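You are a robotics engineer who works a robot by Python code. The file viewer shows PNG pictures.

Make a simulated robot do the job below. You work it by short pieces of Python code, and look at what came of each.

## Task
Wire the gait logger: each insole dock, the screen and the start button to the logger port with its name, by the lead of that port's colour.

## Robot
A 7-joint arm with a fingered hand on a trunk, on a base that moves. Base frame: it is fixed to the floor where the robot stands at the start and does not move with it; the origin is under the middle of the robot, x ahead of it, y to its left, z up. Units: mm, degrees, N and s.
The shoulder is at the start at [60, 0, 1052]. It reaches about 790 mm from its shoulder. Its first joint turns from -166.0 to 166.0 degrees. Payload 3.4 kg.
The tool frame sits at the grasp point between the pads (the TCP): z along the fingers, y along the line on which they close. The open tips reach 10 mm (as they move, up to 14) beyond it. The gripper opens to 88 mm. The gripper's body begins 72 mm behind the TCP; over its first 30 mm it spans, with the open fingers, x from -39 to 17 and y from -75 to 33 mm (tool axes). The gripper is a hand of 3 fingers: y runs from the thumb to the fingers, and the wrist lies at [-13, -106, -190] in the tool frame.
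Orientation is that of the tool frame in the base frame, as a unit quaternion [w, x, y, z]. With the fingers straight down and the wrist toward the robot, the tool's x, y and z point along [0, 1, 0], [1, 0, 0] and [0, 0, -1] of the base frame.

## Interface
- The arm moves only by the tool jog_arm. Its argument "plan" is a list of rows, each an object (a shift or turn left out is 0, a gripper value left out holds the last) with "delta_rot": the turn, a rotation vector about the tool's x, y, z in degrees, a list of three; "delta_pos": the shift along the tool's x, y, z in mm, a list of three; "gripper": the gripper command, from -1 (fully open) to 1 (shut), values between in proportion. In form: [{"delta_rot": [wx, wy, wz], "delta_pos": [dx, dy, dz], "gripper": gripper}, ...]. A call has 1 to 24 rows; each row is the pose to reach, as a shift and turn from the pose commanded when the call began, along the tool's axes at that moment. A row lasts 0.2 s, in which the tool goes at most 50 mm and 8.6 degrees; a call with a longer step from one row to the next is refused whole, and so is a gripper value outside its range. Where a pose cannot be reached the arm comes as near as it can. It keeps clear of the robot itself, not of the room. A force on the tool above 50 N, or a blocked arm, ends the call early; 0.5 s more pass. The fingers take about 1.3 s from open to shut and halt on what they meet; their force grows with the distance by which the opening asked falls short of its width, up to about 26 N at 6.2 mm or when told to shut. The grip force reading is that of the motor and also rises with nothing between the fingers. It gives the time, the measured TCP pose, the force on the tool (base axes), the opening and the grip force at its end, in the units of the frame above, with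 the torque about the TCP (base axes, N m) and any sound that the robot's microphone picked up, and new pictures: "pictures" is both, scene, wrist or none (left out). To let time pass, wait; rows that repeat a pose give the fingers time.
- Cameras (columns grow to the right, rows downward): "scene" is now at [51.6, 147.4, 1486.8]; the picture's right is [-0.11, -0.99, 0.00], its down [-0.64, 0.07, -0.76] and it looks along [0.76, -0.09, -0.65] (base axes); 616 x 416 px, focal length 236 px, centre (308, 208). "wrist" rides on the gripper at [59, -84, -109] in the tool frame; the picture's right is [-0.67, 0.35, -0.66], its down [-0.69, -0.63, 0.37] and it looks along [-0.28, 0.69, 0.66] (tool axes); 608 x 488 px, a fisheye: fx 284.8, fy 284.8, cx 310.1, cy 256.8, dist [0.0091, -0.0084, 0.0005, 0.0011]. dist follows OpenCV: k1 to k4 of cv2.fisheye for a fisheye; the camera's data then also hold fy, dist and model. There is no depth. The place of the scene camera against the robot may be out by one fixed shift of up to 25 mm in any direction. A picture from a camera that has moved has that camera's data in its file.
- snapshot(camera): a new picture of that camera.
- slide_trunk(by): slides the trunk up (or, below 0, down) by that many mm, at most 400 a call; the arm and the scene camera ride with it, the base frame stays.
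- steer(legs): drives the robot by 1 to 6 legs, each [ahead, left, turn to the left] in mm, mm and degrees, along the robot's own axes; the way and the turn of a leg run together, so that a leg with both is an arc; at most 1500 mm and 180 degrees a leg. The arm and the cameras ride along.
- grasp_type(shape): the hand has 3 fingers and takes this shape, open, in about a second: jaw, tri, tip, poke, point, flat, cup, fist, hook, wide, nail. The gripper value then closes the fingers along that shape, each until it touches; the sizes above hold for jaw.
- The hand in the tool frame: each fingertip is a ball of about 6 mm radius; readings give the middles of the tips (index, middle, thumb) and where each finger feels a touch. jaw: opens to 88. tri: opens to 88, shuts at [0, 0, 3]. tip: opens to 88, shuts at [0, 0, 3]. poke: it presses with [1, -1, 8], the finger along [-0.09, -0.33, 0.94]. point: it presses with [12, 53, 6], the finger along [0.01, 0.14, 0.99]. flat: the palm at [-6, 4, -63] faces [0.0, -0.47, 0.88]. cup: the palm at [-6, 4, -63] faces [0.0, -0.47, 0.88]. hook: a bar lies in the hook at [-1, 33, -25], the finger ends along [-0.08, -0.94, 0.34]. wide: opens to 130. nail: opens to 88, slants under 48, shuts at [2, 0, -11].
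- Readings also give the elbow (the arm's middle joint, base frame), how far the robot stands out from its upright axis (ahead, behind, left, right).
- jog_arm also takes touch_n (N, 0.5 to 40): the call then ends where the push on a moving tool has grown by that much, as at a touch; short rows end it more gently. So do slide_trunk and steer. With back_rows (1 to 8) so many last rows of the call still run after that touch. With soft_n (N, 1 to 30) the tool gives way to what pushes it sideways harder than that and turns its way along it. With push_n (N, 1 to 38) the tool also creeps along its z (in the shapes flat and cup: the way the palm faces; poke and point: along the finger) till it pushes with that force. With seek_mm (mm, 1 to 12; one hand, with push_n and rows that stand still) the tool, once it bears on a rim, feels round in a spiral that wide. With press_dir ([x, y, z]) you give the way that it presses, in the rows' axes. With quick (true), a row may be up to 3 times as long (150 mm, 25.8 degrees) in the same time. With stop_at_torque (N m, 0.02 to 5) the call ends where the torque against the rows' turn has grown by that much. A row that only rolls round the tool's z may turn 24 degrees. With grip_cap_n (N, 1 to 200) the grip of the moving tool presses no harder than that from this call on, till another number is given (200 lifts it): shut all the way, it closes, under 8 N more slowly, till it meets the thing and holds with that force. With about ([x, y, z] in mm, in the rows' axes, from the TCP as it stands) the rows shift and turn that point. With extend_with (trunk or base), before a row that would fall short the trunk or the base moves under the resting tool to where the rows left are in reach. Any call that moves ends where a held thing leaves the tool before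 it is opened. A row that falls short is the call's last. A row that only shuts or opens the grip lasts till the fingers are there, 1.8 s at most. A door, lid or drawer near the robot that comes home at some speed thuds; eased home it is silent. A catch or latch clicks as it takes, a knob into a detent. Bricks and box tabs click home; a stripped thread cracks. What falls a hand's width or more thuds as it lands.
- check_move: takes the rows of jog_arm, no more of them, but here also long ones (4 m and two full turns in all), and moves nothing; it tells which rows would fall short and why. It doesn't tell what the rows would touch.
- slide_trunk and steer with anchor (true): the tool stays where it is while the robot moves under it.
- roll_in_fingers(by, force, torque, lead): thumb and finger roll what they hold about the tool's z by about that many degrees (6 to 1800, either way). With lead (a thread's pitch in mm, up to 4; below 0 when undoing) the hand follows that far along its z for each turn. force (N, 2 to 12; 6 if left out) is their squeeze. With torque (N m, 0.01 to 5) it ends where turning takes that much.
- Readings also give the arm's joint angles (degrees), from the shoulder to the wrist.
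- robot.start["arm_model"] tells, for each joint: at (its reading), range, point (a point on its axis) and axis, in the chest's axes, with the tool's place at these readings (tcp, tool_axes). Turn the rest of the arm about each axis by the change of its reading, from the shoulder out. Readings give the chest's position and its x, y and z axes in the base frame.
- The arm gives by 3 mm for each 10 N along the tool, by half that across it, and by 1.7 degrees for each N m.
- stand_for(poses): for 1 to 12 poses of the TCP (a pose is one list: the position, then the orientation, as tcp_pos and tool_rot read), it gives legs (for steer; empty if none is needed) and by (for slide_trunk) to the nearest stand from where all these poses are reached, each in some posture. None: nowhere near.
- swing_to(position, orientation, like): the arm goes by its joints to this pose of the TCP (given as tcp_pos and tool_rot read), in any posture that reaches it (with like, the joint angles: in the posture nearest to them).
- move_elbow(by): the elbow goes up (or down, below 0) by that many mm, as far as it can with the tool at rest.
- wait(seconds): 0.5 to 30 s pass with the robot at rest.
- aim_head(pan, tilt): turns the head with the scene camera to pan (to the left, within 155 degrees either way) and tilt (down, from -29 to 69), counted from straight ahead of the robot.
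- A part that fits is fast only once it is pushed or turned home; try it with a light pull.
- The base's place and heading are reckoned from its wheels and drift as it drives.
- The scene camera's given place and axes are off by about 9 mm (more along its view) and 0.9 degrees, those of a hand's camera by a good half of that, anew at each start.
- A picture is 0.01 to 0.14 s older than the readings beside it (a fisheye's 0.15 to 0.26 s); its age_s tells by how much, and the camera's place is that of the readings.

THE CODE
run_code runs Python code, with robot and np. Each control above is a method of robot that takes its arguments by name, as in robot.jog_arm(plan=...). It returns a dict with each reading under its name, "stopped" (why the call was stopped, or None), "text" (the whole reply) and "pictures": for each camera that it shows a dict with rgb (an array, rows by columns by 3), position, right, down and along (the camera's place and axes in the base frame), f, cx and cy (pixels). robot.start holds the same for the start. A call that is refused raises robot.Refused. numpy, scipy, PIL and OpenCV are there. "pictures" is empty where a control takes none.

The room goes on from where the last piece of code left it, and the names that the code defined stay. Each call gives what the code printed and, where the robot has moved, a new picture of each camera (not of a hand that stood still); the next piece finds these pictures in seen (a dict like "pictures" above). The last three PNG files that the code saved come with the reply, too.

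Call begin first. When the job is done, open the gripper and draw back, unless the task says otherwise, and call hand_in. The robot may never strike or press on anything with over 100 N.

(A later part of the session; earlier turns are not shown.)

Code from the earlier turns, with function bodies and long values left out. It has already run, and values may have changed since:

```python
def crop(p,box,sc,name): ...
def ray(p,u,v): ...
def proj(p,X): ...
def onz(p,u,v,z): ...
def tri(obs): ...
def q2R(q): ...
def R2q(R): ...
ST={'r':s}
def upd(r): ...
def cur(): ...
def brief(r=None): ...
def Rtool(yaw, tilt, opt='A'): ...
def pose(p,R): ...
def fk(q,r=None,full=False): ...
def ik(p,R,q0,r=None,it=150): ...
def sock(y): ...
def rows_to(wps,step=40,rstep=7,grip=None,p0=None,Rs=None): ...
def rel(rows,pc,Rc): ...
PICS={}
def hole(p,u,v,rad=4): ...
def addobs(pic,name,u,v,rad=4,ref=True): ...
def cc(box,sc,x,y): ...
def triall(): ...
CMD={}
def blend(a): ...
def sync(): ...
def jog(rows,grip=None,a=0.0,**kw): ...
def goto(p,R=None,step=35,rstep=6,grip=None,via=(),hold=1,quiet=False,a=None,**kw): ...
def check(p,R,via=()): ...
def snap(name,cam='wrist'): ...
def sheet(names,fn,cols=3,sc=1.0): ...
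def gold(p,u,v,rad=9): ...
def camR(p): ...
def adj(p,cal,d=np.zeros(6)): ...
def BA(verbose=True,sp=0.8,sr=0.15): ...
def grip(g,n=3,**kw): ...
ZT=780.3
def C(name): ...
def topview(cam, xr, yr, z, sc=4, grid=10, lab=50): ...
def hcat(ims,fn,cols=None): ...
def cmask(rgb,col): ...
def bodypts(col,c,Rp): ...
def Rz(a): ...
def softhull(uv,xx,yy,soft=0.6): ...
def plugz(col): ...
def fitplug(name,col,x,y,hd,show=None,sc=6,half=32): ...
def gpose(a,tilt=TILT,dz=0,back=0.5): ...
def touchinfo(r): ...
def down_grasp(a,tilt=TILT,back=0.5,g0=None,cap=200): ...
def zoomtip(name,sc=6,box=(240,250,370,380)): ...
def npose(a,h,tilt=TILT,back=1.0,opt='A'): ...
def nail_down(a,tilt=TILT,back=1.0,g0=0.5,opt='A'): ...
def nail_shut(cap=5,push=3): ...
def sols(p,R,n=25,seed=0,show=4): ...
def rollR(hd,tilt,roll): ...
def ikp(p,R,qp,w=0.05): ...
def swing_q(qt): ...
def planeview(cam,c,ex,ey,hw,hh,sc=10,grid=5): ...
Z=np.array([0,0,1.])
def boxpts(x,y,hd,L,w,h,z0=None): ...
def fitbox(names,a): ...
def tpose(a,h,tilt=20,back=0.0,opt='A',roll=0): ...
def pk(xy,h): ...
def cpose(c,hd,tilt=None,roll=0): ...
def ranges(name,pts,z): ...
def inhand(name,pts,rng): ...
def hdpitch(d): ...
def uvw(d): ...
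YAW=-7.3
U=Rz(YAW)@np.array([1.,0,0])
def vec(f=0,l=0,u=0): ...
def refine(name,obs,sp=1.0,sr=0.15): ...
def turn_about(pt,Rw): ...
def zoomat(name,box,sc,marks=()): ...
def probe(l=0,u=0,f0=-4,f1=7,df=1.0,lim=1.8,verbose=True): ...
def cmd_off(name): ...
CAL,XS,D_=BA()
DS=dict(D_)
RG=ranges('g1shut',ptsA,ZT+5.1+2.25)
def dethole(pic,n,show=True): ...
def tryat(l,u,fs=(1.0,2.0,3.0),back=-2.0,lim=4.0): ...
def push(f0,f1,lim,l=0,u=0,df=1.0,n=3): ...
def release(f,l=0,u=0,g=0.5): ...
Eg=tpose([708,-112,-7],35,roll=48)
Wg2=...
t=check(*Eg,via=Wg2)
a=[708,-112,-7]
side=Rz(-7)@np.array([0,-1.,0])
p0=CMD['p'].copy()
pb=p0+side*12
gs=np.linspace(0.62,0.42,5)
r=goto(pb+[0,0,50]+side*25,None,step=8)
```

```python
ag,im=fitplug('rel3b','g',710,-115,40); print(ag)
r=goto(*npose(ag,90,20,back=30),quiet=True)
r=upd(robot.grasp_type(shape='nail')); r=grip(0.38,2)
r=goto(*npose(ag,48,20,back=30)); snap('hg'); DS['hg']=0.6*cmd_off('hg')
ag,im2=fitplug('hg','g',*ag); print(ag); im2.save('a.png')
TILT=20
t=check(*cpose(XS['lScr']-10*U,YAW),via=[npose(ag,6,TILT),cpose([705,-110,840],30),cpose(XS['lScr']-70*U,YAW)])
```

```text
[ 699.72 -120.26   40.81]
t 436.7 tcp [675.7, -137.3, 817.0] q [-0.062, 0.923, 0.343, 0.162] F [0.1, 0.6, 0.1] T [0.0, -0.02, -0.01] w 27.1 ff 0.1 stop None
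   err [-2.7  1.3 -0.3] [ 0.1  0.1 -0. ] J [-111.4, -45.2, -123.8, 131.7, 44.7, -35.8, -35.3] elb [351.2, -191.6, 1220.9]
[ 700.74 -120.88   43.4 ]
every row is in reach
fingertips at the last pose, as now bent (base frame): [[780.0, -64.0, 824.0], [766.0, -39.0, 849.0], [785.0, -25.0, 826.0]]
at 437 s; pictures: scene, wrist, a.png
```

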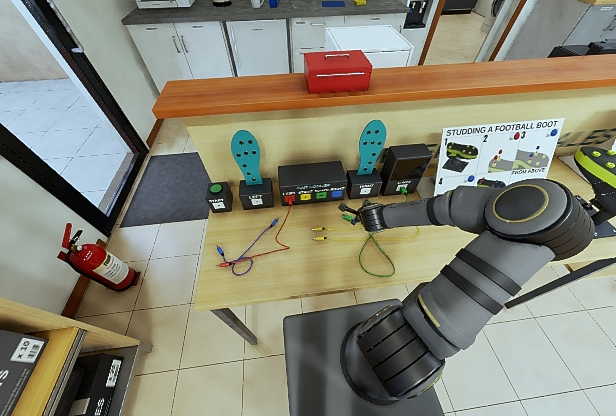

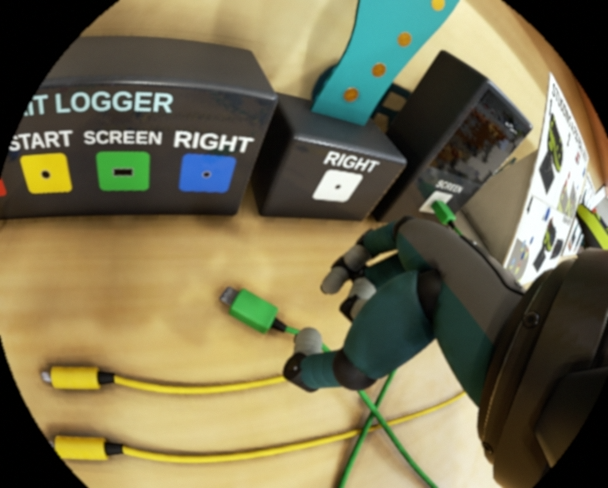

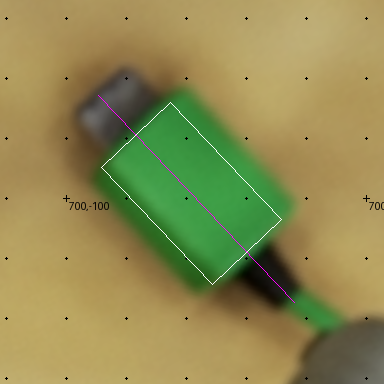

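```python
r=nail_down(ag,TILT,2.5,g0=0.38); snap('pre')
if not r['stopped']:
    r=nail_shut(); snap('g2shut')
    r=goto(CMD['p']+[0,0,24],None,step=6,quiet=True); print(touchinfo(r))
    if not r['stopped']:
        r=grip(1.0,4,grip_cap_n=10); brief(); print(touchinfo(r))
        r=goto(*cpose(XS['lScr']-72*U,YAW),via=[cpose([705,-110,835],35)],step=10,rstep=3,quiet=True)
        r=goto(*cpose(XS['lScr']-56*U+Z,YAW),step=4); print(touchinfo(r)); snap('k1')
        uv,im=dethole('k1','lScr'); uv2,im2=dethole('k1','lRight'); uv3,im3=dethole('k1','lStart')
        hcat([zoomat('g2shut',(265,270,355,350),7),zoomat('k1',(265,270,355,350),7)],'a.png')
        hcat([im,im2,im3],'b.png')
```

```text
down to h 6.5 F [-1.04, -0.04, 1.74] ['fingertips: [[0.4, 19.7, -10.2], [-6.6, -2.4, -39.1], [0.5, -20.2, -12.2]]', 'touch: [-, [-8.2, 8.4, -19.5], -]'] [698.5, -120.7, 776.7] 27.1
t 446.3 tcp [699.9, -119.6, 776.1] q [-0.065, 0.915, 0.365, 0.161] F [0.2, -0.5, 3.6] T [-0.01, -0.01, -0.02] w 14.2 ff 5.3 stop None
['fingertips: [[2.0, 11.3, -9.9], [-6.6, -3.2, -47.0], [2.2, -14.5, -12.2]]', 'touch: [[0.1, 8.4, -8.4], -, [1.3, -9.7, -9.9]]']
['fingertips: [[2.0, 11.3, -9.9], [-6.6, -3.2, -47.0], [2.2, -14.5, -12.2]]', 'touch: [[2.6, 7.9, -10.2], -, [1.9, -9.6, -10.7]]']
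t 449.1 tcp [699.2, -119.3, 798.2] q [-0.066, 0.915, 0.365, 0.161] F [0.3, 0.0, -0.3] T [-0.01, -0.01, 0.04] w 13.0 ff 9.8 stop None
['fingertips: [[2.0, 11.3, -9.9], [-7.5, -2.3, -49.5], [2.2, -14.5, -12.2]]', 'touch: [[0.4, 8.3, -8.0], -, [0.9, -9.6, -8.9]]']
t 454.7 tcp [740.6, -39.5, 815.8] q [0.01, 0.983, -0.064, 0.174] F [-0.8, 0.3, -0.4] T [0.0, 0.03, 0.02] w 12.9 ff 9.7 stop None
   err [-0.1  0.2  0.4] [ 0.1 -0.1 -0.1] J [-151.6, -65.1, -120.7, 100.9, 80.3, -85.7, -12.2] elb [487.2, -121.9, 1143.0]
['fingertips: [[1.8, 11.3, -9.8], [-7.5, -2.3, -49.5], [2.2, -14.5, -12.2]]', 'touch: [[0.7, 7.7, -8.0], -, [1.4, -10.1, -8.9]]']
at 455 s; pictures: scene, wrist, a.png, b.png
```

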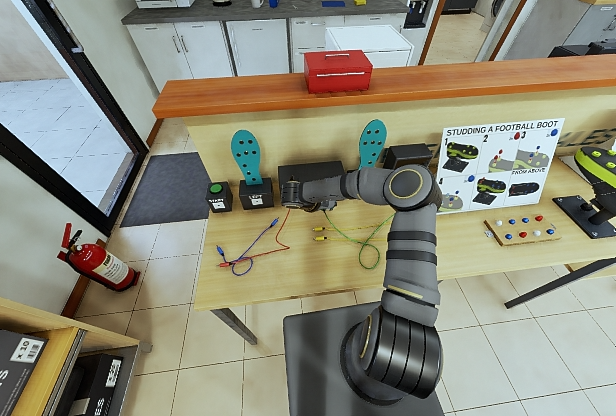

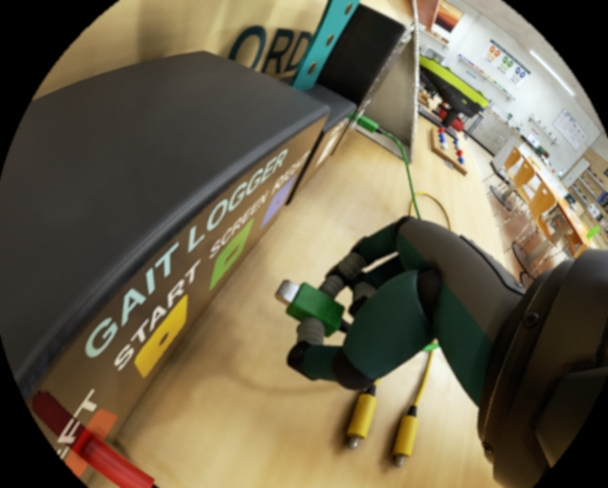

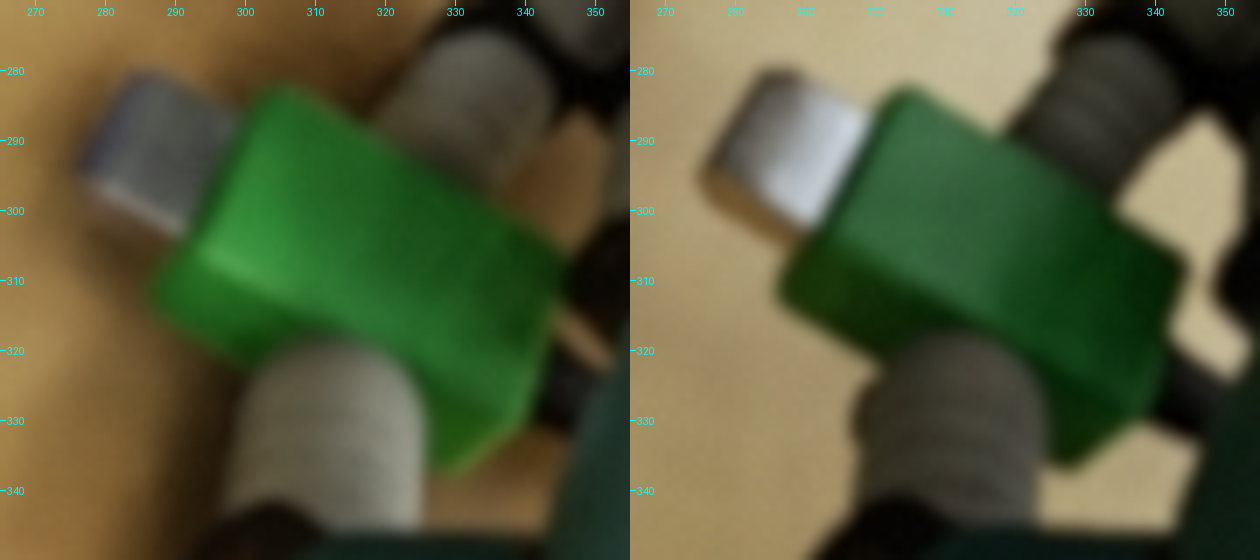

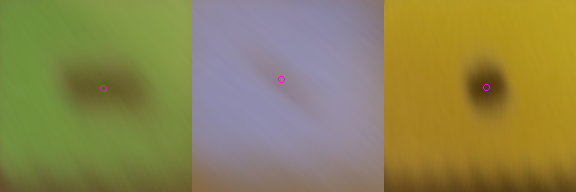

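```python
ptsA=[(277,295),(284.5,279.7),(291.8,303.8),(299,287)]
RG2=ranges('g2shut',ptsA,ZT+5.1+2.25); print(RG2,RG); RG=list(0.6*np.array(RG2)+0.4*(np.array(RG)-0.5))
ptsB=[(276.8,293.8),(285,279.5),(291.8,303),(299.7,286.7)]
def usb_err(pic,sockn,others=()):
    obs={n:dethole(pic,n)[0] for n in (sockn,)+tuple(others)}
    refine(pic,obs,sp=0.8)
    P=inhand(pic,ptsB,RG); tip=(P[0]+P[1])/2-2.25*Z; e=uvw(tip-XS[sockn]); print('err',e,hdpitch(P[0]+P[1]-P[2]-P[3]),hdpitch(P[3]-P[2])); return e
e=usb_err('k1','lScr',('lStart',))
r=goto(CMD['p']+vec(2,-e[1],-e[2]),None,step=3,quiet=True)
r=goto(CMD['p']+vec(-e[0]-2-23,0,0),None,step=3); snap('k2')
e=usb_err('k2','lScr',('lStart',))
zoomat('k2',(210,210,350,340),6,[dethole('k2','lScr')[0]]+ptsB).save('a.png')
if np.abs(e[1:]).max()<2.5:
    FACE=CMD['p']+vec(-e[0],-e[1],-e[2]); RI=CMD['R'].copy()
    log=probe(f0=-4,f1=7,lim=3.5); snap('k3'); zoomat('k3',(240,250,360,350),6,ptsB).save('b.png')
    P=inhand('k3',ptsB,RG); print(uvw((P[0]+P[1])/2-2.25*Z-XS['lScr']))
```

```text
[145.15884535074863, 151.59753989243873, 145.54823023056147, 152.41847740320316] [144.81375560218405, 151.34273297855526, 145.4119214109939, 152.5243346256297]
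refine [ 0.03  1.01 -0.72  0.11  0.01  0.02] [-0.2  0.3  0.   0.1]
err [-31.48   2.01   0.68] (np.float64(-3.5770453978857915), np.float64(0.4434218703992951)) (np.float64(-95.03609090810451), np.float64(-0.4717523593641921))
t 457.1 tcp [749.3, -42.7, 813.4] q [0.01, 0.983, -0.064, 0.174] F [0.8, -0.7, 0.2] T [0.02, -0.01, -0.02] w 12.9 ff 9.6 stop None
   err [ 0.4  0.1 -1.3] [ 0.1 -0.1 -0.1] J [-152.0, -65.8, -121.0, 98.7, 79.9, -85.3, -13.7] elb [490.3, -120.7, 1139.7]
refine [-0.46 -0.72  0.81 -0.1   0.03 -0.03] [ 0.4 -0.4 -0.1  0.1]
err [-22.78  -0.42   0.83] (np.float64(-3.6042282156745915), np.float64(0.4893939186044878)) (np.float64(-95.06527572480823), np.float64(-0.1893923917986887))
-3.0 [0.2 0.2 0.2] [-2.7 -0.1 -0.1] [1.8, 11.3, -9.8] [2.2, -14.5, -12.2]
-2.0 [ 0.3 -0.5 -0.5] [-1.3 -0.3 -0.4] [1.8, 11.3, -9.8] [2.2, -14.5, -12.2]
-1.0 [-0.2  0.1 -0.2] [-0.8  0.5 -0.8] [1.8, 11.3, -9.8] [2.2, -14.5, -12.2]
0.0 [-1.1  0.  -0.2] [ 1.2 -0.5 -0.3] [1.8, 11.3, -9.8] [2.2, -14.5, -12.2]
1.0 [-2.   0.1 -0.5] [ 1.4 -0.5 -0.4] [1.8, 11.3, -9.8] [2.2, -14.5, -12.2]
2.0 [-2.7  0.1 -0.3] [ 2.  -0.6 -0.6] [1.8, 11.3, -9.8] [2.2, -14.5, -12.2]
3.0 [-3.4  0.2 -0.5] [ 2.  -0.6  0.2] [1.8, 11.3, -9.8] [2.2, -14.5, -12.2]
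4.0 [-4.4  0.1 -0.2] [ 2.9 -1.   1. ] [1.8, 11.3, -9.8] [1.9, -13.4, -11.7]
[ 3.44 -1.02 -0.38]
at 465 s; pictures: scene, wrist, a.png, b.png
```

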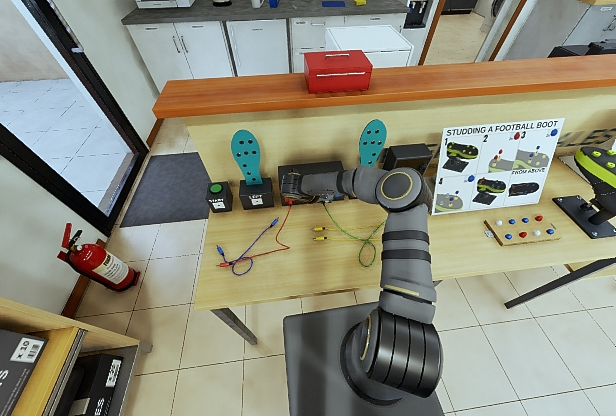

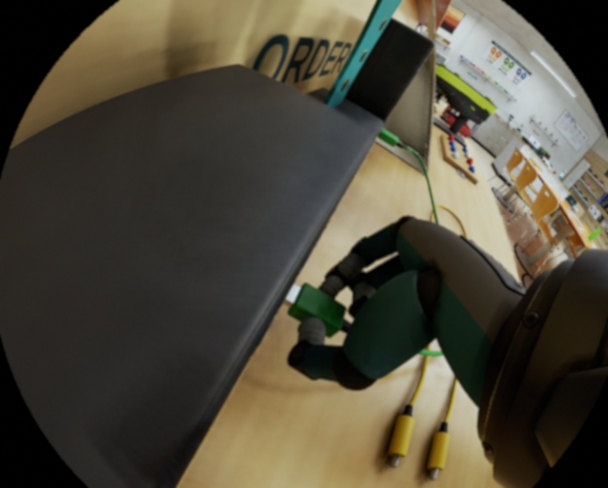

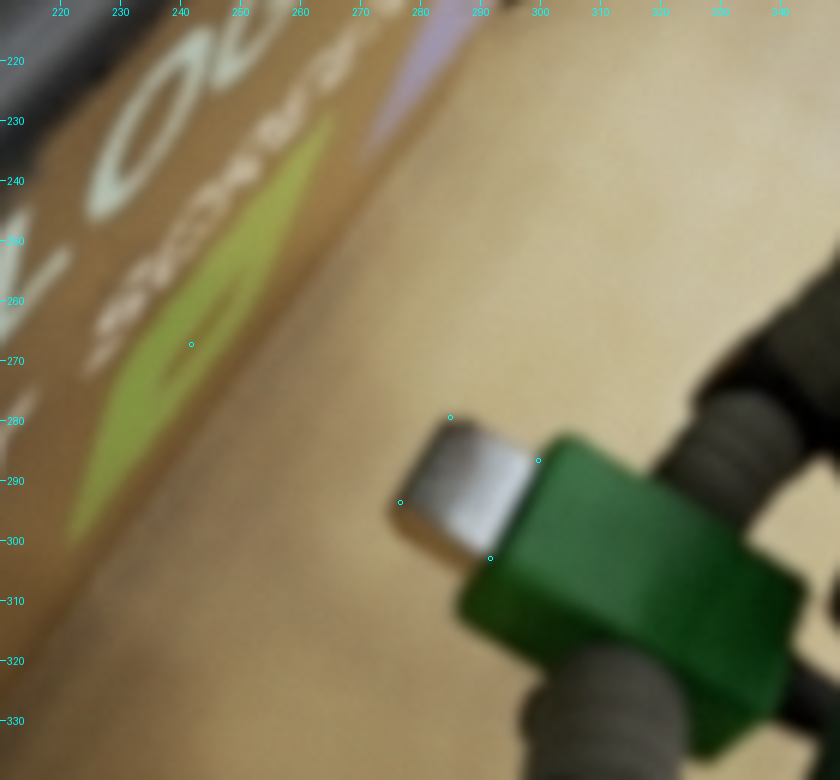

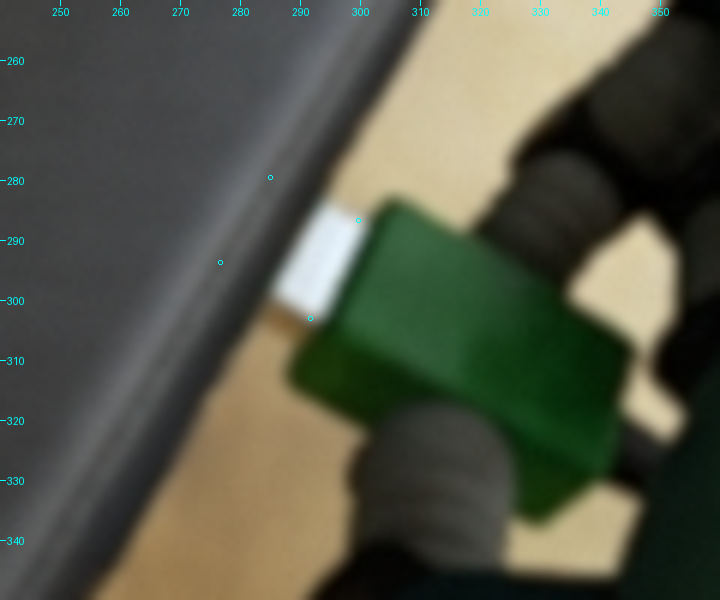

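```python
r=grip(1.0,2,grip_cap_n=15)
f,sn=push(5,18,14); snap('k4'); zoomat('k4',(260,260,380,360),6,ptsB).save('a.png'); print(uvw(adj(PICS['k4'],CAL)['position']-XS['lScr']),uvw(adj(PICS['k3'],CAL)['position']-XS['lScr']))
```

```text
5.0 [-5.   0.1 -0.7] [ 2.3 -0.4  0.3] [1.8, 11.3, -9.8] [1.9, -13.4, -11.7] 14.9 [] 
6.0 [-7.  -0.1  0. ] [2.6 0.1 0.1] [1.8, 11.3, -9.8] [1.9, -13.4, -11.7] 15.4 [] 
7.0 [-7.9  0.3 -0.4] [3.1 0.2 0.1] [1.8, 11.3, -9.8] [1.9, -13.4, -11.7] 15.1 [] 
8.0 [-8.6 -0.2 -0.5] [ 5.  -0.5  0.2] [1.8, 11.3, -9.8] [1.9, -13.4, -11.7] 15.1 [] 
9.0 [-8.9  0.4 -0.2] [ 5.2 -0.9  0.2] [1.8, 11.3, -9.8] [1.9, -13.4, -11.7] 15.2 [] 
10.0 [-8.9  0.  -0.2] [ 5.5 -0.7  0.3] [1.8, 11.3, -9.8] [1.9, -13.4, -11.7] 14.9 [] 
11.0 [-9.8 -0.4 -0.2] [ 5.5 -0.4  0.2] [1.8, 11.3, -9.8] [1.9, -13.4, -11.7] 14.6 [] 
12.0 [-11.6  -0.4   0.3] [6.5 0.2 2.1] [1.8, 11.3, -9.8] [0.8, -14.1, -11.9] 14.9 [] 
13.0 [-10.5  -0.4   0.6] [ 8.6 -0.   1.3] [1.8, 11.3, -9.8] [0.8, -14.1, -11.9] 14.5 [] 
14.0 [-9.5 -0.7  0.2] [9.8 0.5 1.7] [1.8, 11.3, -9.8] [1.9, -14.1, -12.1] 15.2 ['heard: snap'] 
[ 10.17  88.35 122.55] [  3.96  86.44 121.25]
at 474 s; pictures: scene, wrist, a.png
```

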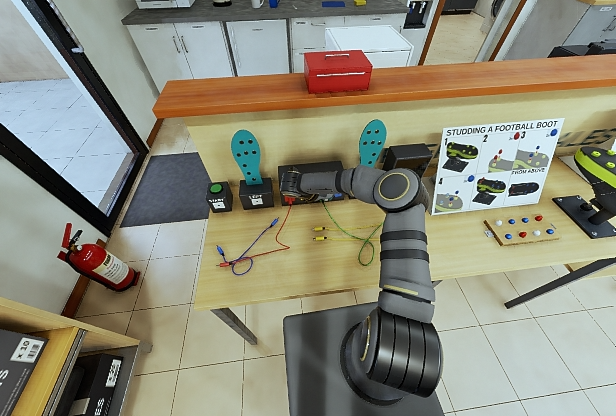

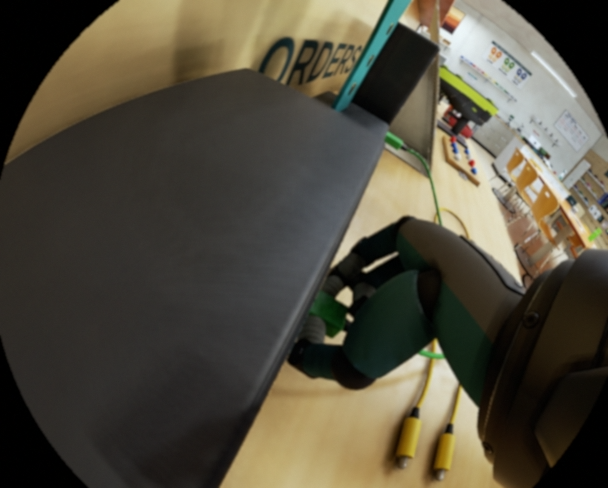

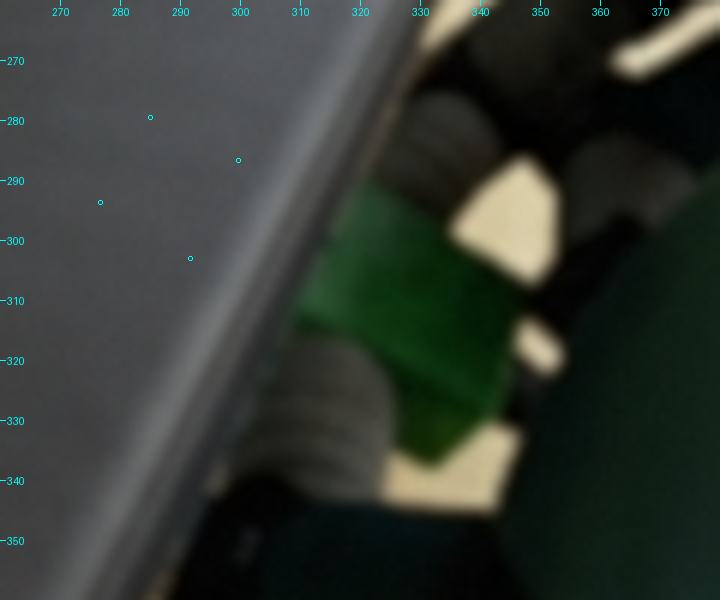

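```python
def release(f,l=0,u=0,g=0.5):
    for k in range(1,4):
        r=jog([(FACE+vec(f+k,l,u),RI)]*3); F=uvw(np.array(r['mean force'])); print('extra',f+k,F.round(1))
        if -F[0]>11.5: break
    f=f+k
    for k in range(2,12):
        r=jog([(FACE+vec(f-k,l,u),RI)]*3); F=uvw(np.array(r['mean force']))
        if -F[0]<3.5: break
    print('relaxed at',f-k,F.round(1))
    r=jog([(FACE+vec(f-k,l,u+0.0),RI)]*3,g); print(uvw(np.array(r['ft_force'])).round(1),touchinfo(r))
    up=RI@np.array([0,0,-1.]); up=up-U*(up@U); up/=np.linalg.norm(up)
    r=goto(FACE+vec(f-k-6,l,u)+up*25,RI,step=4,quiet=True,touch_n=4); print(r['stopped'],touchinfo(r))
    if not r['stopped']: r=goto(FACE+vec(-45,l,u)+up*55,RI,step=12,quiet=True)
    return r
r=release(14,g=0.42)
snap('c3'); u,v=proj(C('c3'),XS['lScr']).astype(int)
zoomat('c3',(u-60,v-60,u+100,v+70),5,[proj(C('c3'),XS['lScr']-k*U) for k in(0,27)]).save('a.png')
ab2,_=fitplug('hg2','b',683,331,25); print(ab2)
t=check(*npose(ab2,48,20,back=30),via=[([650,100,900],Rtool(25,20))])
```

```text
extra 15 [-10.5   0.5  -0.6]
extra 16 [-11.7  -0.8  -0.3]
relaxed at 10 [-2.3  0.2  0.2]
[-1.2  0.7  1.8] ['fingertips: [[0.9, 19.4, -10.5], [-6.7, -2.6, -39.7], [1.3, -19.5, -11.1]]', 'touch: [-, [-8.8, 5.8, -19.7], -]']
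None ['fingertips: [[0.9, 19.4, -10.5], [-7.3, -2.5, -38.9], [1.3, -19.5, -11.1]]']
[679.53 330.29  23.73]
would fall short: row 5, 6 (row 5: joint 1, 2 at its end (1 is at the shoulder); short by 80.0 mm and 0.0 degrees; another posture of the arm reaches the last pose; with extend_with the robot looks for a place from which the rows are in reach)
fingertips at the last pose, as now bent (base frame): [[659.0, 300.0, 827.0], [633.0, 313.0, 851.0], [644.0, 336.0, 828.0]]
at 484 s; pictures: scene, wrist, a.png
```

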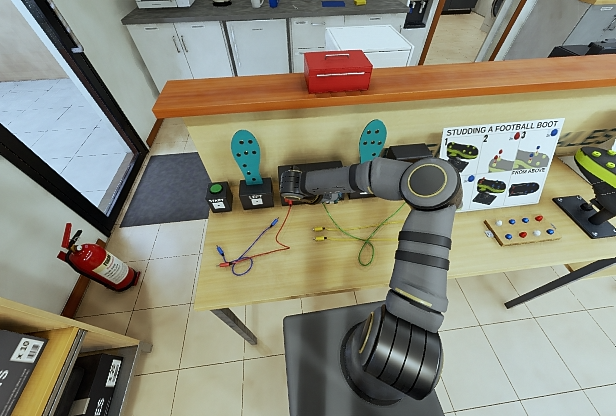

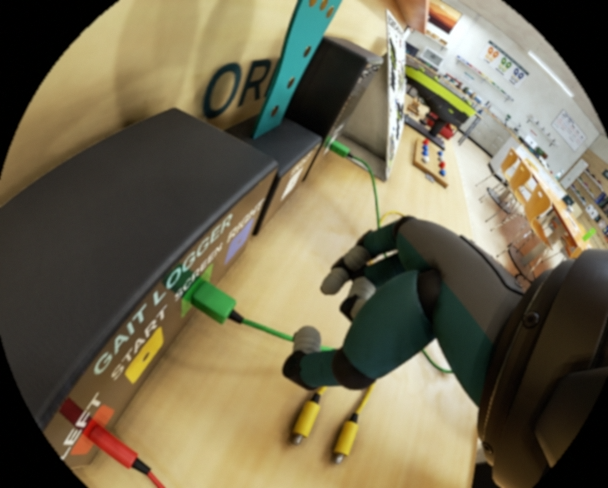

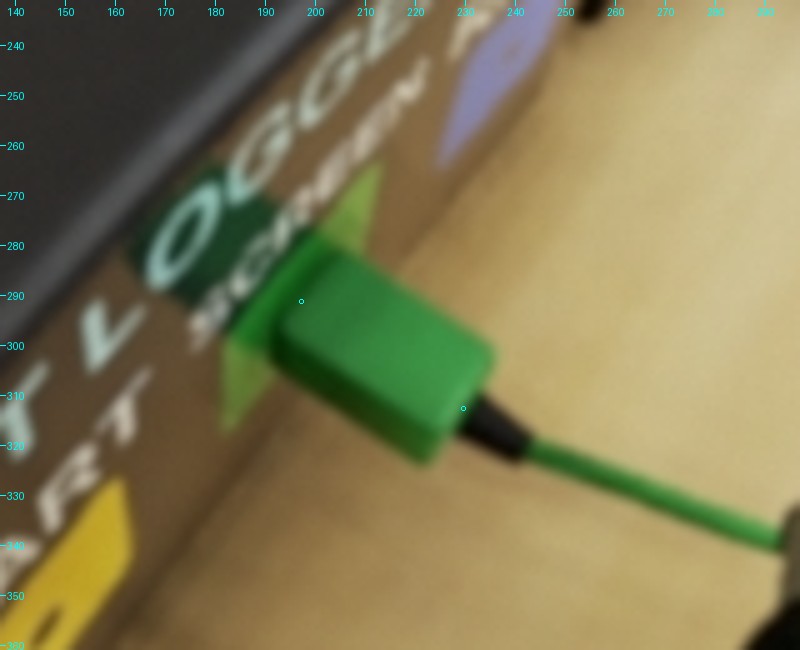

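```python
pp,RR=np.array([655,-20,970.]),Rtool(45,10)
t=check(pp,RR); r=goto(pp,RR)
def plan_swings(tg):
    q=np.array(ST['r']['joint angles']); QS=[]; ok=True
    for p_,R_,qp in tg:
        qt,e=ikp(np.array(p_,float),R_,np.array(qp,float),w=0.3); QS.append(qt)
        P=np.array([fk(q+(qt-q)*s_)[0] for s_ in np.linspace(0,1,7)]); print(qt.round(0),round(e,1),P.round(0).tolist()); q=qt
        ok&= P[:,0].max()<735 and P[:,2].min()>890
    return QS,ok
QS,ok=plan_swings([([655,0,985],Rtool(60,10),[-70,-10,-65,130,10,10,50]),([660,70,950],Rtool(45,10),[-70,25,-50,125,15,25,60])])
print(ok)
if ok:
    for qt in QS: swing_q(qt)
```

```text
every row is in reach
fingertips at the last pose, as now bent (base frame): [[667.0, -34.0, 980.0], [642.0, -28.0, 1007.0], [640.0, -6.0, 981.0]]
t 486.9 tcp [652.8, -20.4, 970.5] q [-0.034, 0.921, 0.381, 0.079] F [0.1, -0.9, 0.6] T [-0.02, -0.01, 0.02] w 25.7 ff 0.0 stop None
   err [-2.2 -0.4  0.5] [ 0.   0.2 -0. ] J [-103.7, -48.7, -74.8, 132.6, 90.3, -71.2, -69.0] elb [328.5, -191.3, 1228.2]
[-55. -12. -42. 131. -44.  29.  72.] 7.0 [[655.0, -23.0, 971.0], [728.0, -13.0, 1065.0], [748.0, 32.0, 1139.0], [733.0, 86.0, 1151.0], [706.0, 110.0, 1104.0], [680.0, 79.0, 1035.0], [658.0, -1.0, 985.0]]
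[-109.   33.  -89.  127.    7.   28.   63.] 3.4 [[658.0, -1.0, 985.0], [649.0, 14.0, 950.0], [642.0, 24.0, 925.0], [639.0, 31.0, 912.0], [642.0, 39.0, 912.0], [651.0, 51.0, 924.0], [662.0, 70.0, 948.0]]
False
at 487 s; pictures: scene, wrist
```

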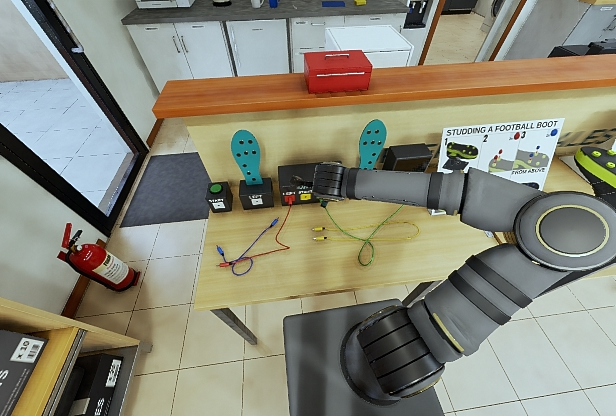

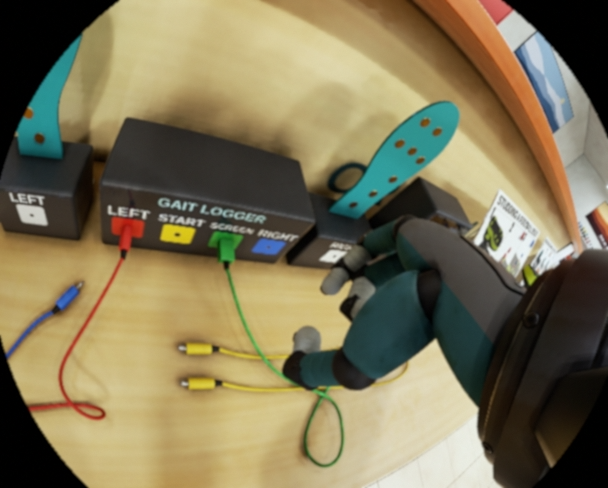

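```python
r=upd(robot.move_elbow(by=90)); brief(); print(r['joint angles'],r['elbow'])
QS,ok=plan_swings([([645,10,975],Rtool(50,10),[-50,5,-35,132,60,-20,-20]),([650,80,940],Rtool(45,10),[-60,28,-35,125,40,5,30])])
print(ok)
```

```text
t 488.3 tcp [653.0, -20.2, 970.5] q [-0.034, 0.921, 0.381, 0.079] F [-0.1, 0.0, 0.4] T [0.0, -0.01, 0.02] w 25.7 ff 0.1 stop None
[-83.1, -16.5, -65.9, 132.5, 113.5, -42.5, -76.1] [289.0, -73.2, 1302.1]
[-64. -13. -43. 136. 116. -38. -76.] 7.2 [[655.0, -22.0, 971.0], [654.0, -17.0, 973.0], [652.0, -11.0, 975.0], [651.0, -6.0, 975.0], [649.0, -0.0, 975.0], [646.0, 5.0, 974.0], [644.0, 10.0, 973.0]]
[-111.   45.  -92.  129.   31.   30.   46.] 3.7 [[644.0, 10.0, 973.0], [680.0, 33.0, 959.0], [698.0, 62.0, 945.0], [698.0, 87.0, 930.0], [686.0, 100.0, 918.0], [669.0, 97.0, 918.0], [653.0, 79.0, 938.0]]
True
at 488 s; pictures: scene, wrist
```

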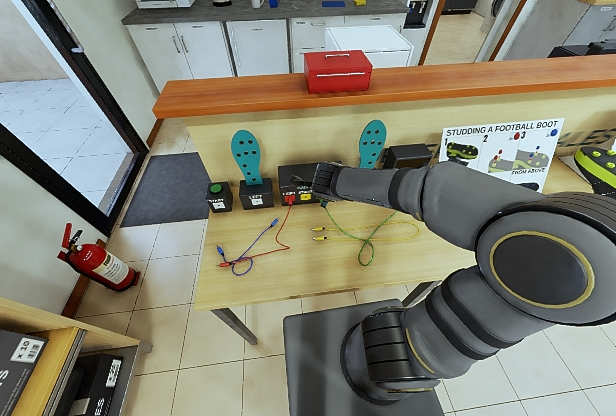

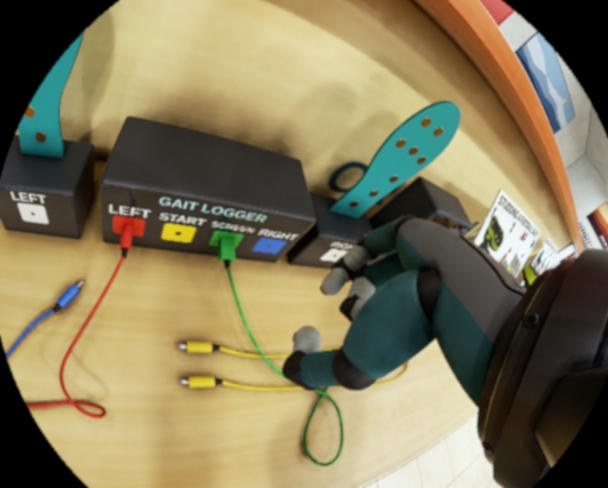

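```python
swing_q(QS[1])
v=[([640,250,900],Rtool(25,20))]
t=check(*npose(ab2,48,20,back=30),via=v)
if 'every row' in t:
    r=goto(*npose(ab2,48,20,back=30),via=v,grip=0.5); snap('hb'); DS['hb']=0.6*cmd_off('hb')
    ab2,im=fitplug('hb','b',*ab2); print(ab2); im.save('a.png')
    Wb=[cpose([675,320,850],24),cpose([670,230,920],15),cpose([680,50,930],0),cpose([690,-130,880],YAW),cpose(XS['dRight']-75*U,YAW)]
    t=check(*cpose(XS['dRight']-10*U,YAW),via=[npose(ab2,6,20)]+Wb)
```

```text
t 491.1 tcp [653.1, 80.5, 938.7] q [-0.037, 0.919, 0.384, 0.08] F [-0.3, -0.3, 0.8] T [-0.03, -0.01, -0.02] w 25.7 ff 0.1 stop None
   J [-110.4, 44.0, -92.0, 128.9, 30.8, 29.1, 46.2]
every row is in reach
fingertips at the last pose, as now bent (base frame): [[659.0, 299.0, 826.0], [633.0, 312.0, 850.0], [644.0, 335.0, 827.0]]
t 494.5 tcp [656.2, 317.8, 819.5] q [-0.032, 0.964, 0.202, 0.169] F [0.5, -0.9, -1.2] T [-0.02, 0.02, 0.01] w 22.4 ff 0.0 stop None
   err [ 2.4 -1.2  2.2] [-0.4  0.  -0.1] J [-102.1, 79.4, -68.6, 80.4, 31.2, 58.0, 113.1] elb [278.1, 254.4, 1084.2]
[678.89 329.54  24.27]
every row is in reach
fingertips at the last pose, as now bent (base frame): [[759.0, -228.0, 824.0], [743.0, -206.0, 847.0], [763.0, -193.0, 825.0]]
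at 495 s; pictures: scene, wrist, a.png
```

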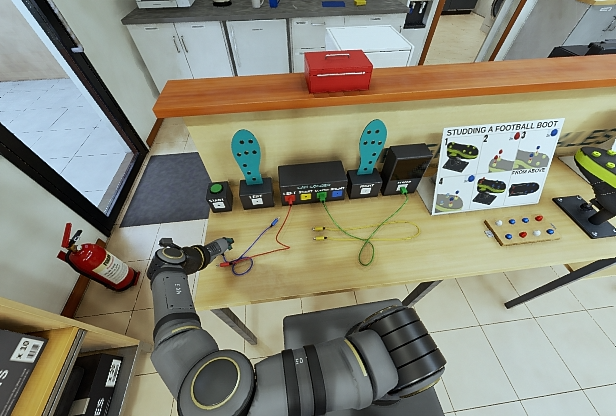

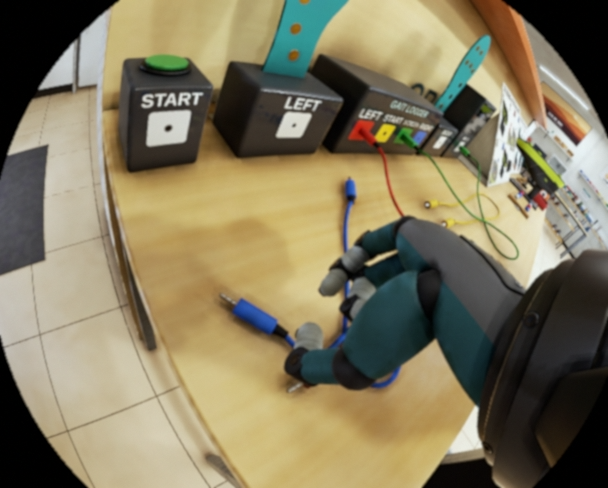

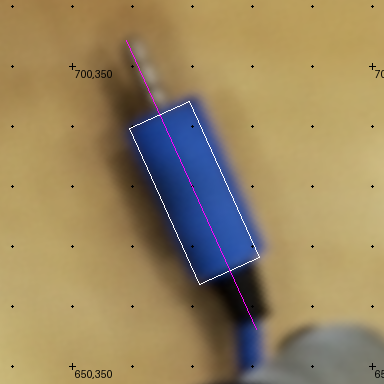

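```python
r=nail_down(ab2,TILT,3.0); snap('pre')
if not r['stopped']:
    r=nail_shut(); snap('b2shut')
    r=goto(CMD['p']+[0,0,24],None,step=6,quiet=True); print(touchinfo(r))
    if not r['stopped']:
        r=grip(1.0,4,grip_cap_n=8); brief(); print(touchinfo(r))
        r=goto(*cpose([710,60,890],-10),via=[cpose([735,280,825],10),cpose([730,170,860],-5)],step=12,rstep=3); print(touchinfo(r)); snap('m8')
        hcat([zoomat('b2shut',(255,265,355,350),6),zoomat('m8',(255,265,355,350),6)],'a.png')
```

```text
down to h 6.5 F [0.51, 0.14, 2.22] ['fingertips: [[2.3, 17.3, -10.7], [-7.3, -2.5, -38.9], [2.8, -17.3, -11.9]]', 'touch: [[-3.1, 13.4, -6.5], -, [-2.4, -18.0, -5.2]]'] [675.6, 328.1, 775.3] 22.5
t 504.5 tcp [675.6, 328.2, 775.1] q [-0.036, 0.963, 0.205, 0.171] F [-1.4, -0.4, 2.6] T [-0.04, 0.02, -0.01] w 7.6 ff 5.2 stop None
['fingertips: [[2.8, 7.4, -10.1], [-7.7, -3.4, -45.0], [1.9, -12.9, -11.8]]', 'touch: [[1.4, 7.5, -10.0], -, [0.1, -7.9, -10.3]]']
['fingertips: [[3.5, 7.9, -9.6], [-7.6, -2.3, -44.8], [2.4, -13.0, -12.0]]', 'touch: [[2.5, 4.3, -9.9], -, [2.2, -8.3, -10.2]]']
t 507.1 tcp [676.7, 327.9, 797.1] q [-0.037, 0.963, 0.205, 0.171] F [0.4, -0.7, 0.3] T [0.0, -0.01, -0.01] w 7.0 ff 4.0 stop None
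['fingertips: [[3.5, 7.9, -9.6], [-7.6, -2.3, -44.8], [2.1, -12.7, -11.6]]', 'touch: [[2.7, 4.1, -10.0], -, [2.7, -8.0, -10.7]]']
t 513.8 tcp [713.8, 59.9, 876.3] q [0.016, 0.981, -0.084, 0.173] F [-0.2, -0.6, 0.1] T [0.02, 0.0, -0.04] w 6.7 ff 3.9 stop None
   err [ 1.9  0.2 -2.7] [-0.1  0.   0.2] J [-83.7, 70.7, -76.1, 98.4, 30.2, 58.2, 108.5] elb [360.7, 226.9, 1128.1]
['fingertips: [[3.5, 7.9, -9.6], [-7.6, -2.3, -44.8], [2.1, -12.7, -11.6]]', 'touch: [[3.2, 3.6, -10.2], -, [3.0, -8.1, -11.2]]']
at 515 s; pictures: scene, wrist, a.png
```

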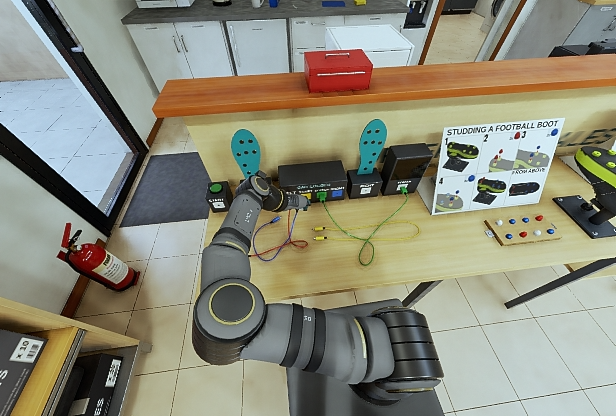

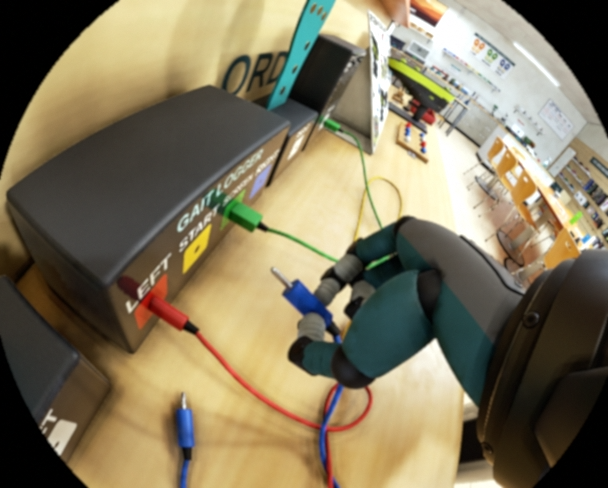

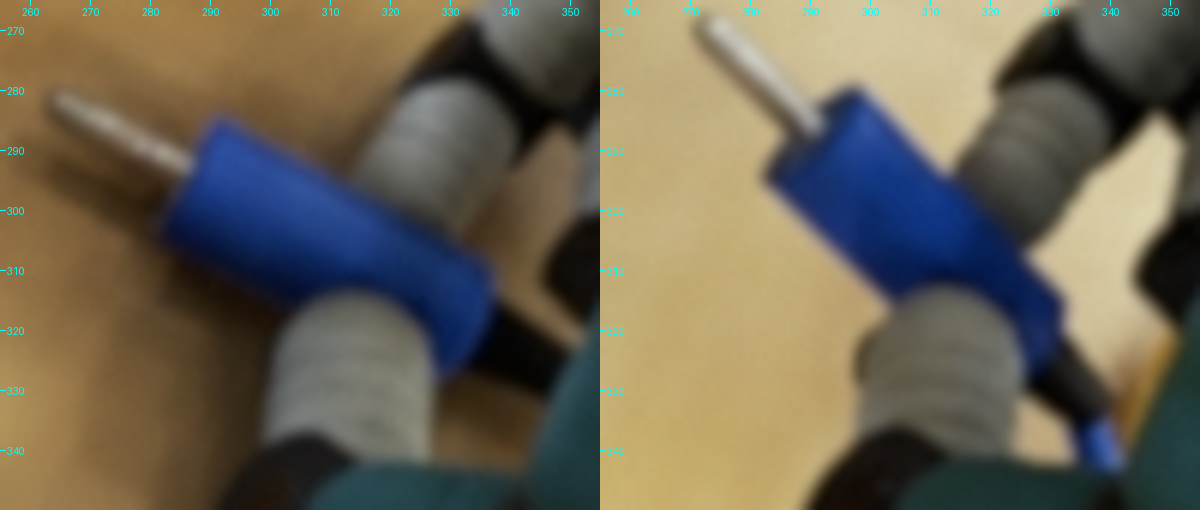

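```python
crop(seen['scene'],(215,185,345,285),8,'a.png')
crop(PICS['m8'],(140,300,420,488),4,'b.png')
```

```text
at 515 s; pictures: a.png, b.png
```

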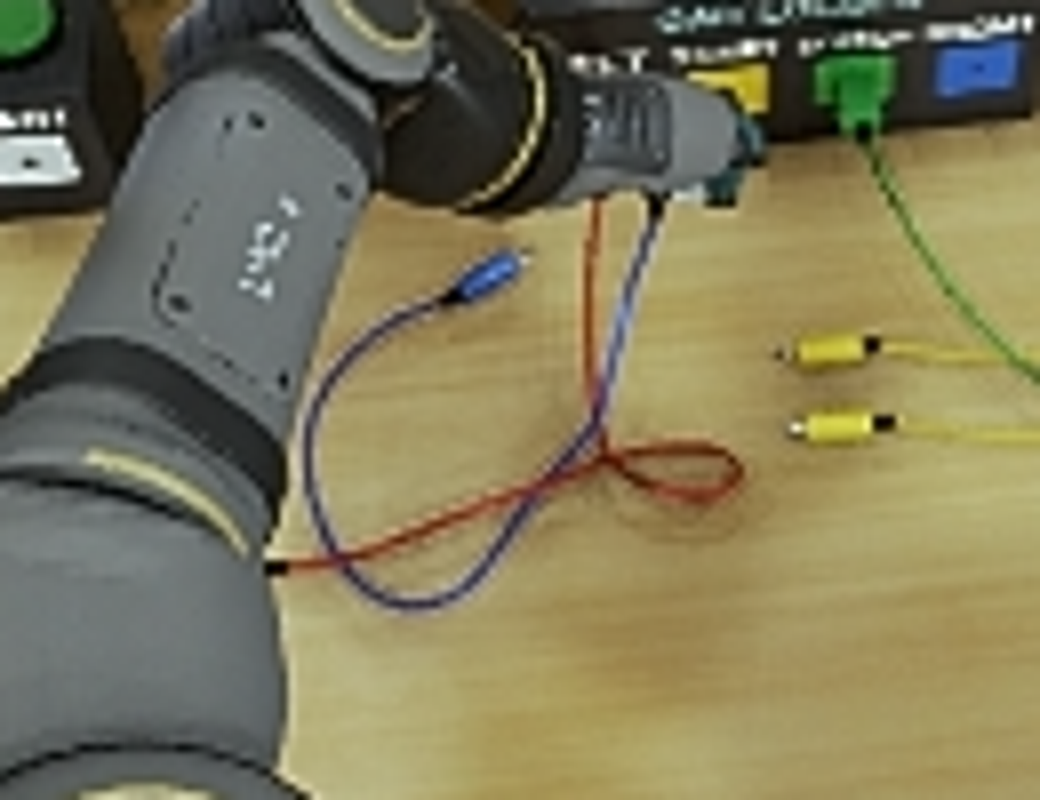

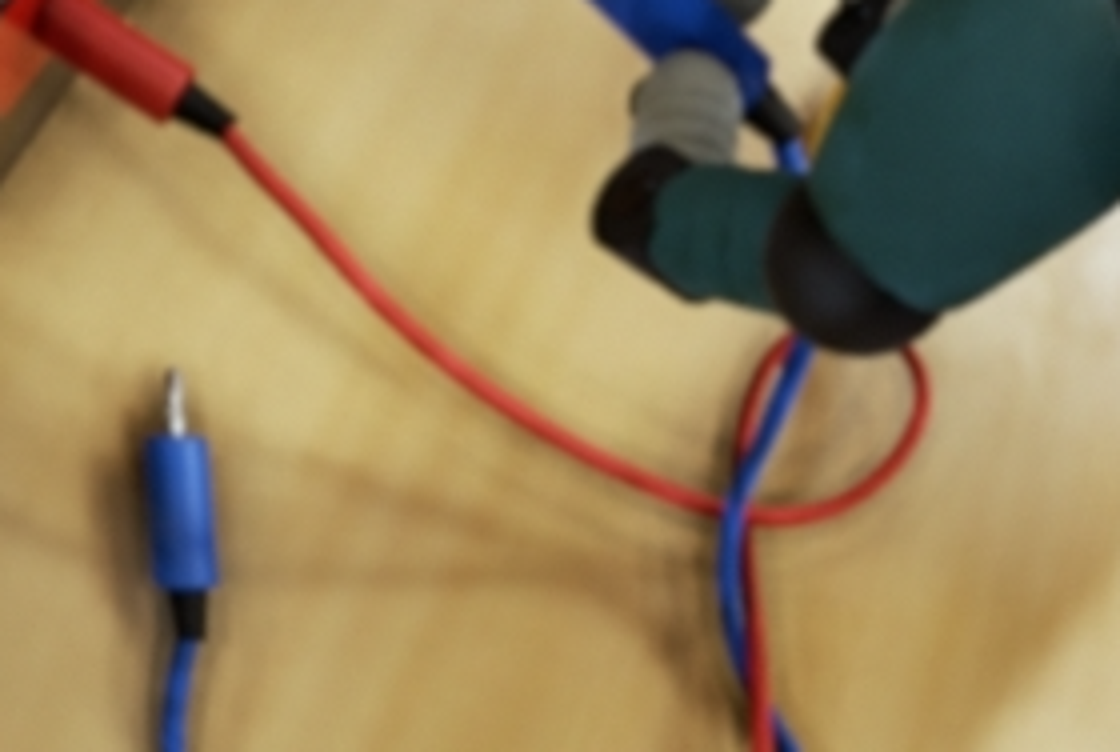

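```python
r=grip(1.0,2,grip_cap_n=10)
E=cpose([745,120,990],-10); v=[cpose([740,110,900],-10)]
t=check(*E,via=v)
if 'every row' in t:
    r=goto(*E,via=v,step=10); print(touchinfo(r)); snap('m9'); p=snap('s9','scene'); crop(p,(205,165,345,285),7,'a.png')
```

```text
every row is in reach
fingertips at the last pose, as now bent (base frame): [[747.0, 113.0, 988.0], [727.0, 125.0, 1019.0], [750.0, 132.0, 989.0]]
t 523.1 tcp [747.8, 121.0, 978.6] q [0.016, 0.981, -0.084, 0.173] F [0.6, 0.0, 0.3] T [0.0, -0.02, 0.0] w 5.7 ff 4.7 stop None
   err [ 0.9  1.3 -0.4] [-0.1  0.   0.2] J [-77.8, 65.9, -80.6, 75.0, 23.7, 78.4, 111.1] elb [377.8, 209.3, 1150.5]
['fingertips: [[3.3, 6.6, -9.9], [-7.4, -3.4, -47.1], [2.4, -13.5, -11.2]]', 'touch: [[2.0, 3.2, -8.4], -, [2.8, -8.1, -9.9]]']
at 524 s; pictures: scene, wrist, a.png
```

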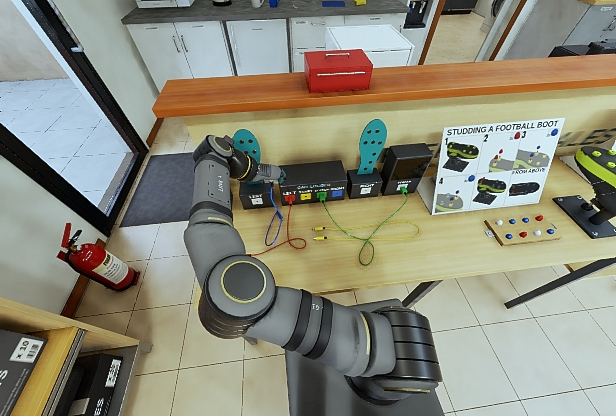

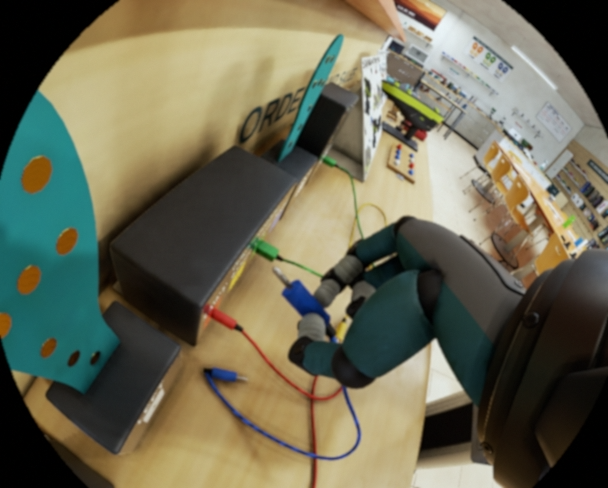

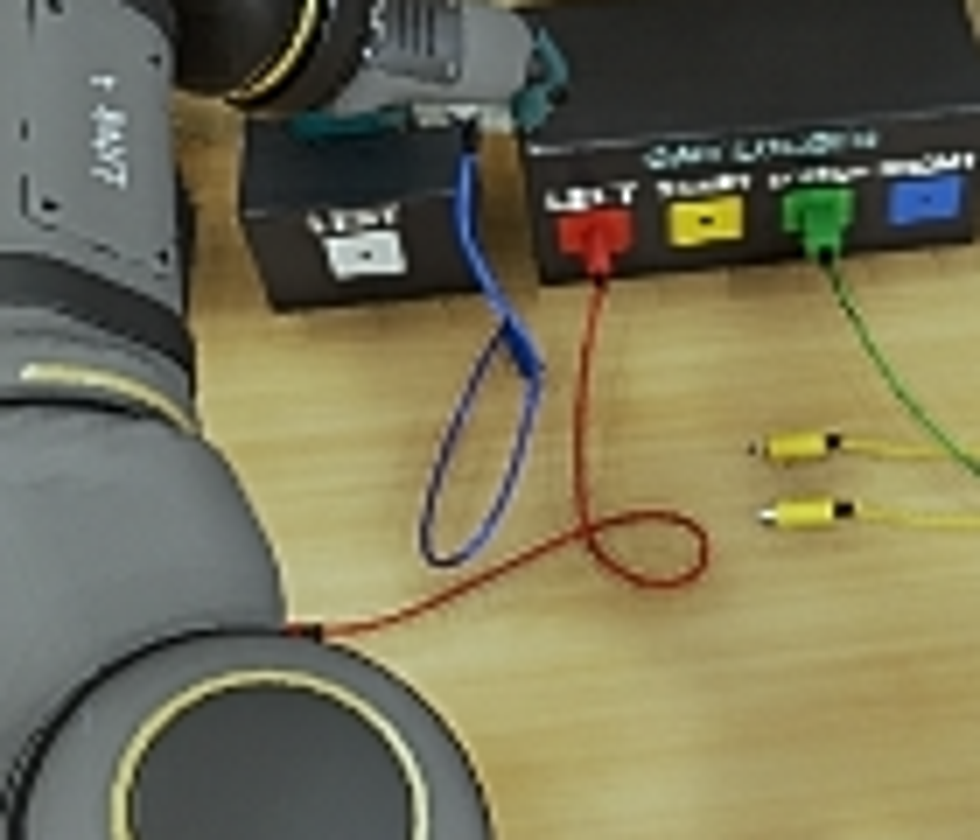

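```python
a=[715,-175,-15]
v=[cpose([735,20,960],-10),cpose([722,-100,900],-12)]
t=check(*npose(a,6,20,0),via=v)
if 'every row' in t:
    r=goto(*npose(a,35,20,0),via=v,step=14,rstep=3); print(touchinfo(r)); snap('m10')
    r=goto(*npose(a,9,20,0),step=4,touch_n=4); print(touchinfo(r))
    for h in np.arange(8,3,-1.0):
        r=jog([npose(a,h,20,0)]*3)
        if r['mean force'][2]>1.5: break
    print(h,r['mean force'],touchinfo(r)); snap('m11')
    hcat([zoomat('m10',(255,255,355,350),6),zoomat('m11',(255,255,355,350),6)],'a.png')
```

```text
every row is in reach
fingertips at the last pose, as now bent (base frame): [[715.0, -182.0, 784.0], [697.0, -167.0, 816.0], [720.0, -163.0, 785.0]]
t 534.6 tcp [716.8, -175.2, 801.9] q [0.022, 0.977, -0.127, 0.17] F [-0.3, 0.0, -0.4] T [-0.03, 0.01, 0.03] w 5.5 ff 4.2 stop None
   err [-0.   0.3 -2.4] [0.1 0.2 0.2] J [-49.5, 71.1, -63.3, 103.9, 35.8, 29.2, 89.4] elb [474.8, 144.9, 1119.4]
['fingertips: [[3.3, 6.6, -9.9], [-7.4, -3.4, -47.1], [2.4, -13.5, -11.2]]', 'touch: [[2.8, 2.8, -9.3], -, [1.8, -8.1, -9.2]]']
t 537.4 tcp [718.5, -175.1, 779.0] q [0.022, 0.977, -0.126, 0.17] F [0.6, -1.5, 2.3] T [0.01, 0.02, -0.01] w 5.2 ff 9.7 stop None
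   err [1.7 0.4 0.7] [0.1 0.3 0.3] J [-48.0, 74.1, -60.9, 102.3, 37.0, 27.5, 90.8] elb [481.9, 138.3, 1106.2]
['fingertips: [[3.3, 6.6, -9.9], [-7.2, -2.0, -47.5], [3.6, -12.1, -11.6]]', 'touch: [[1.9, 3.7, -8.9], -, [1.7, -7.4, -8.9]]']
8.0 [0.48, 0.2, 3.6] ['fingertips: [[3.3, 6.6, -9.9], [-6.5, -1.8, -48.6], [4.1, -11.4, -12.6]]', 'touch: [[3.0, 4.2, -9.2], -, [2.8, -8.1, -9.2]]']
at 539 s; pictures: scene, wrist, a.png
```

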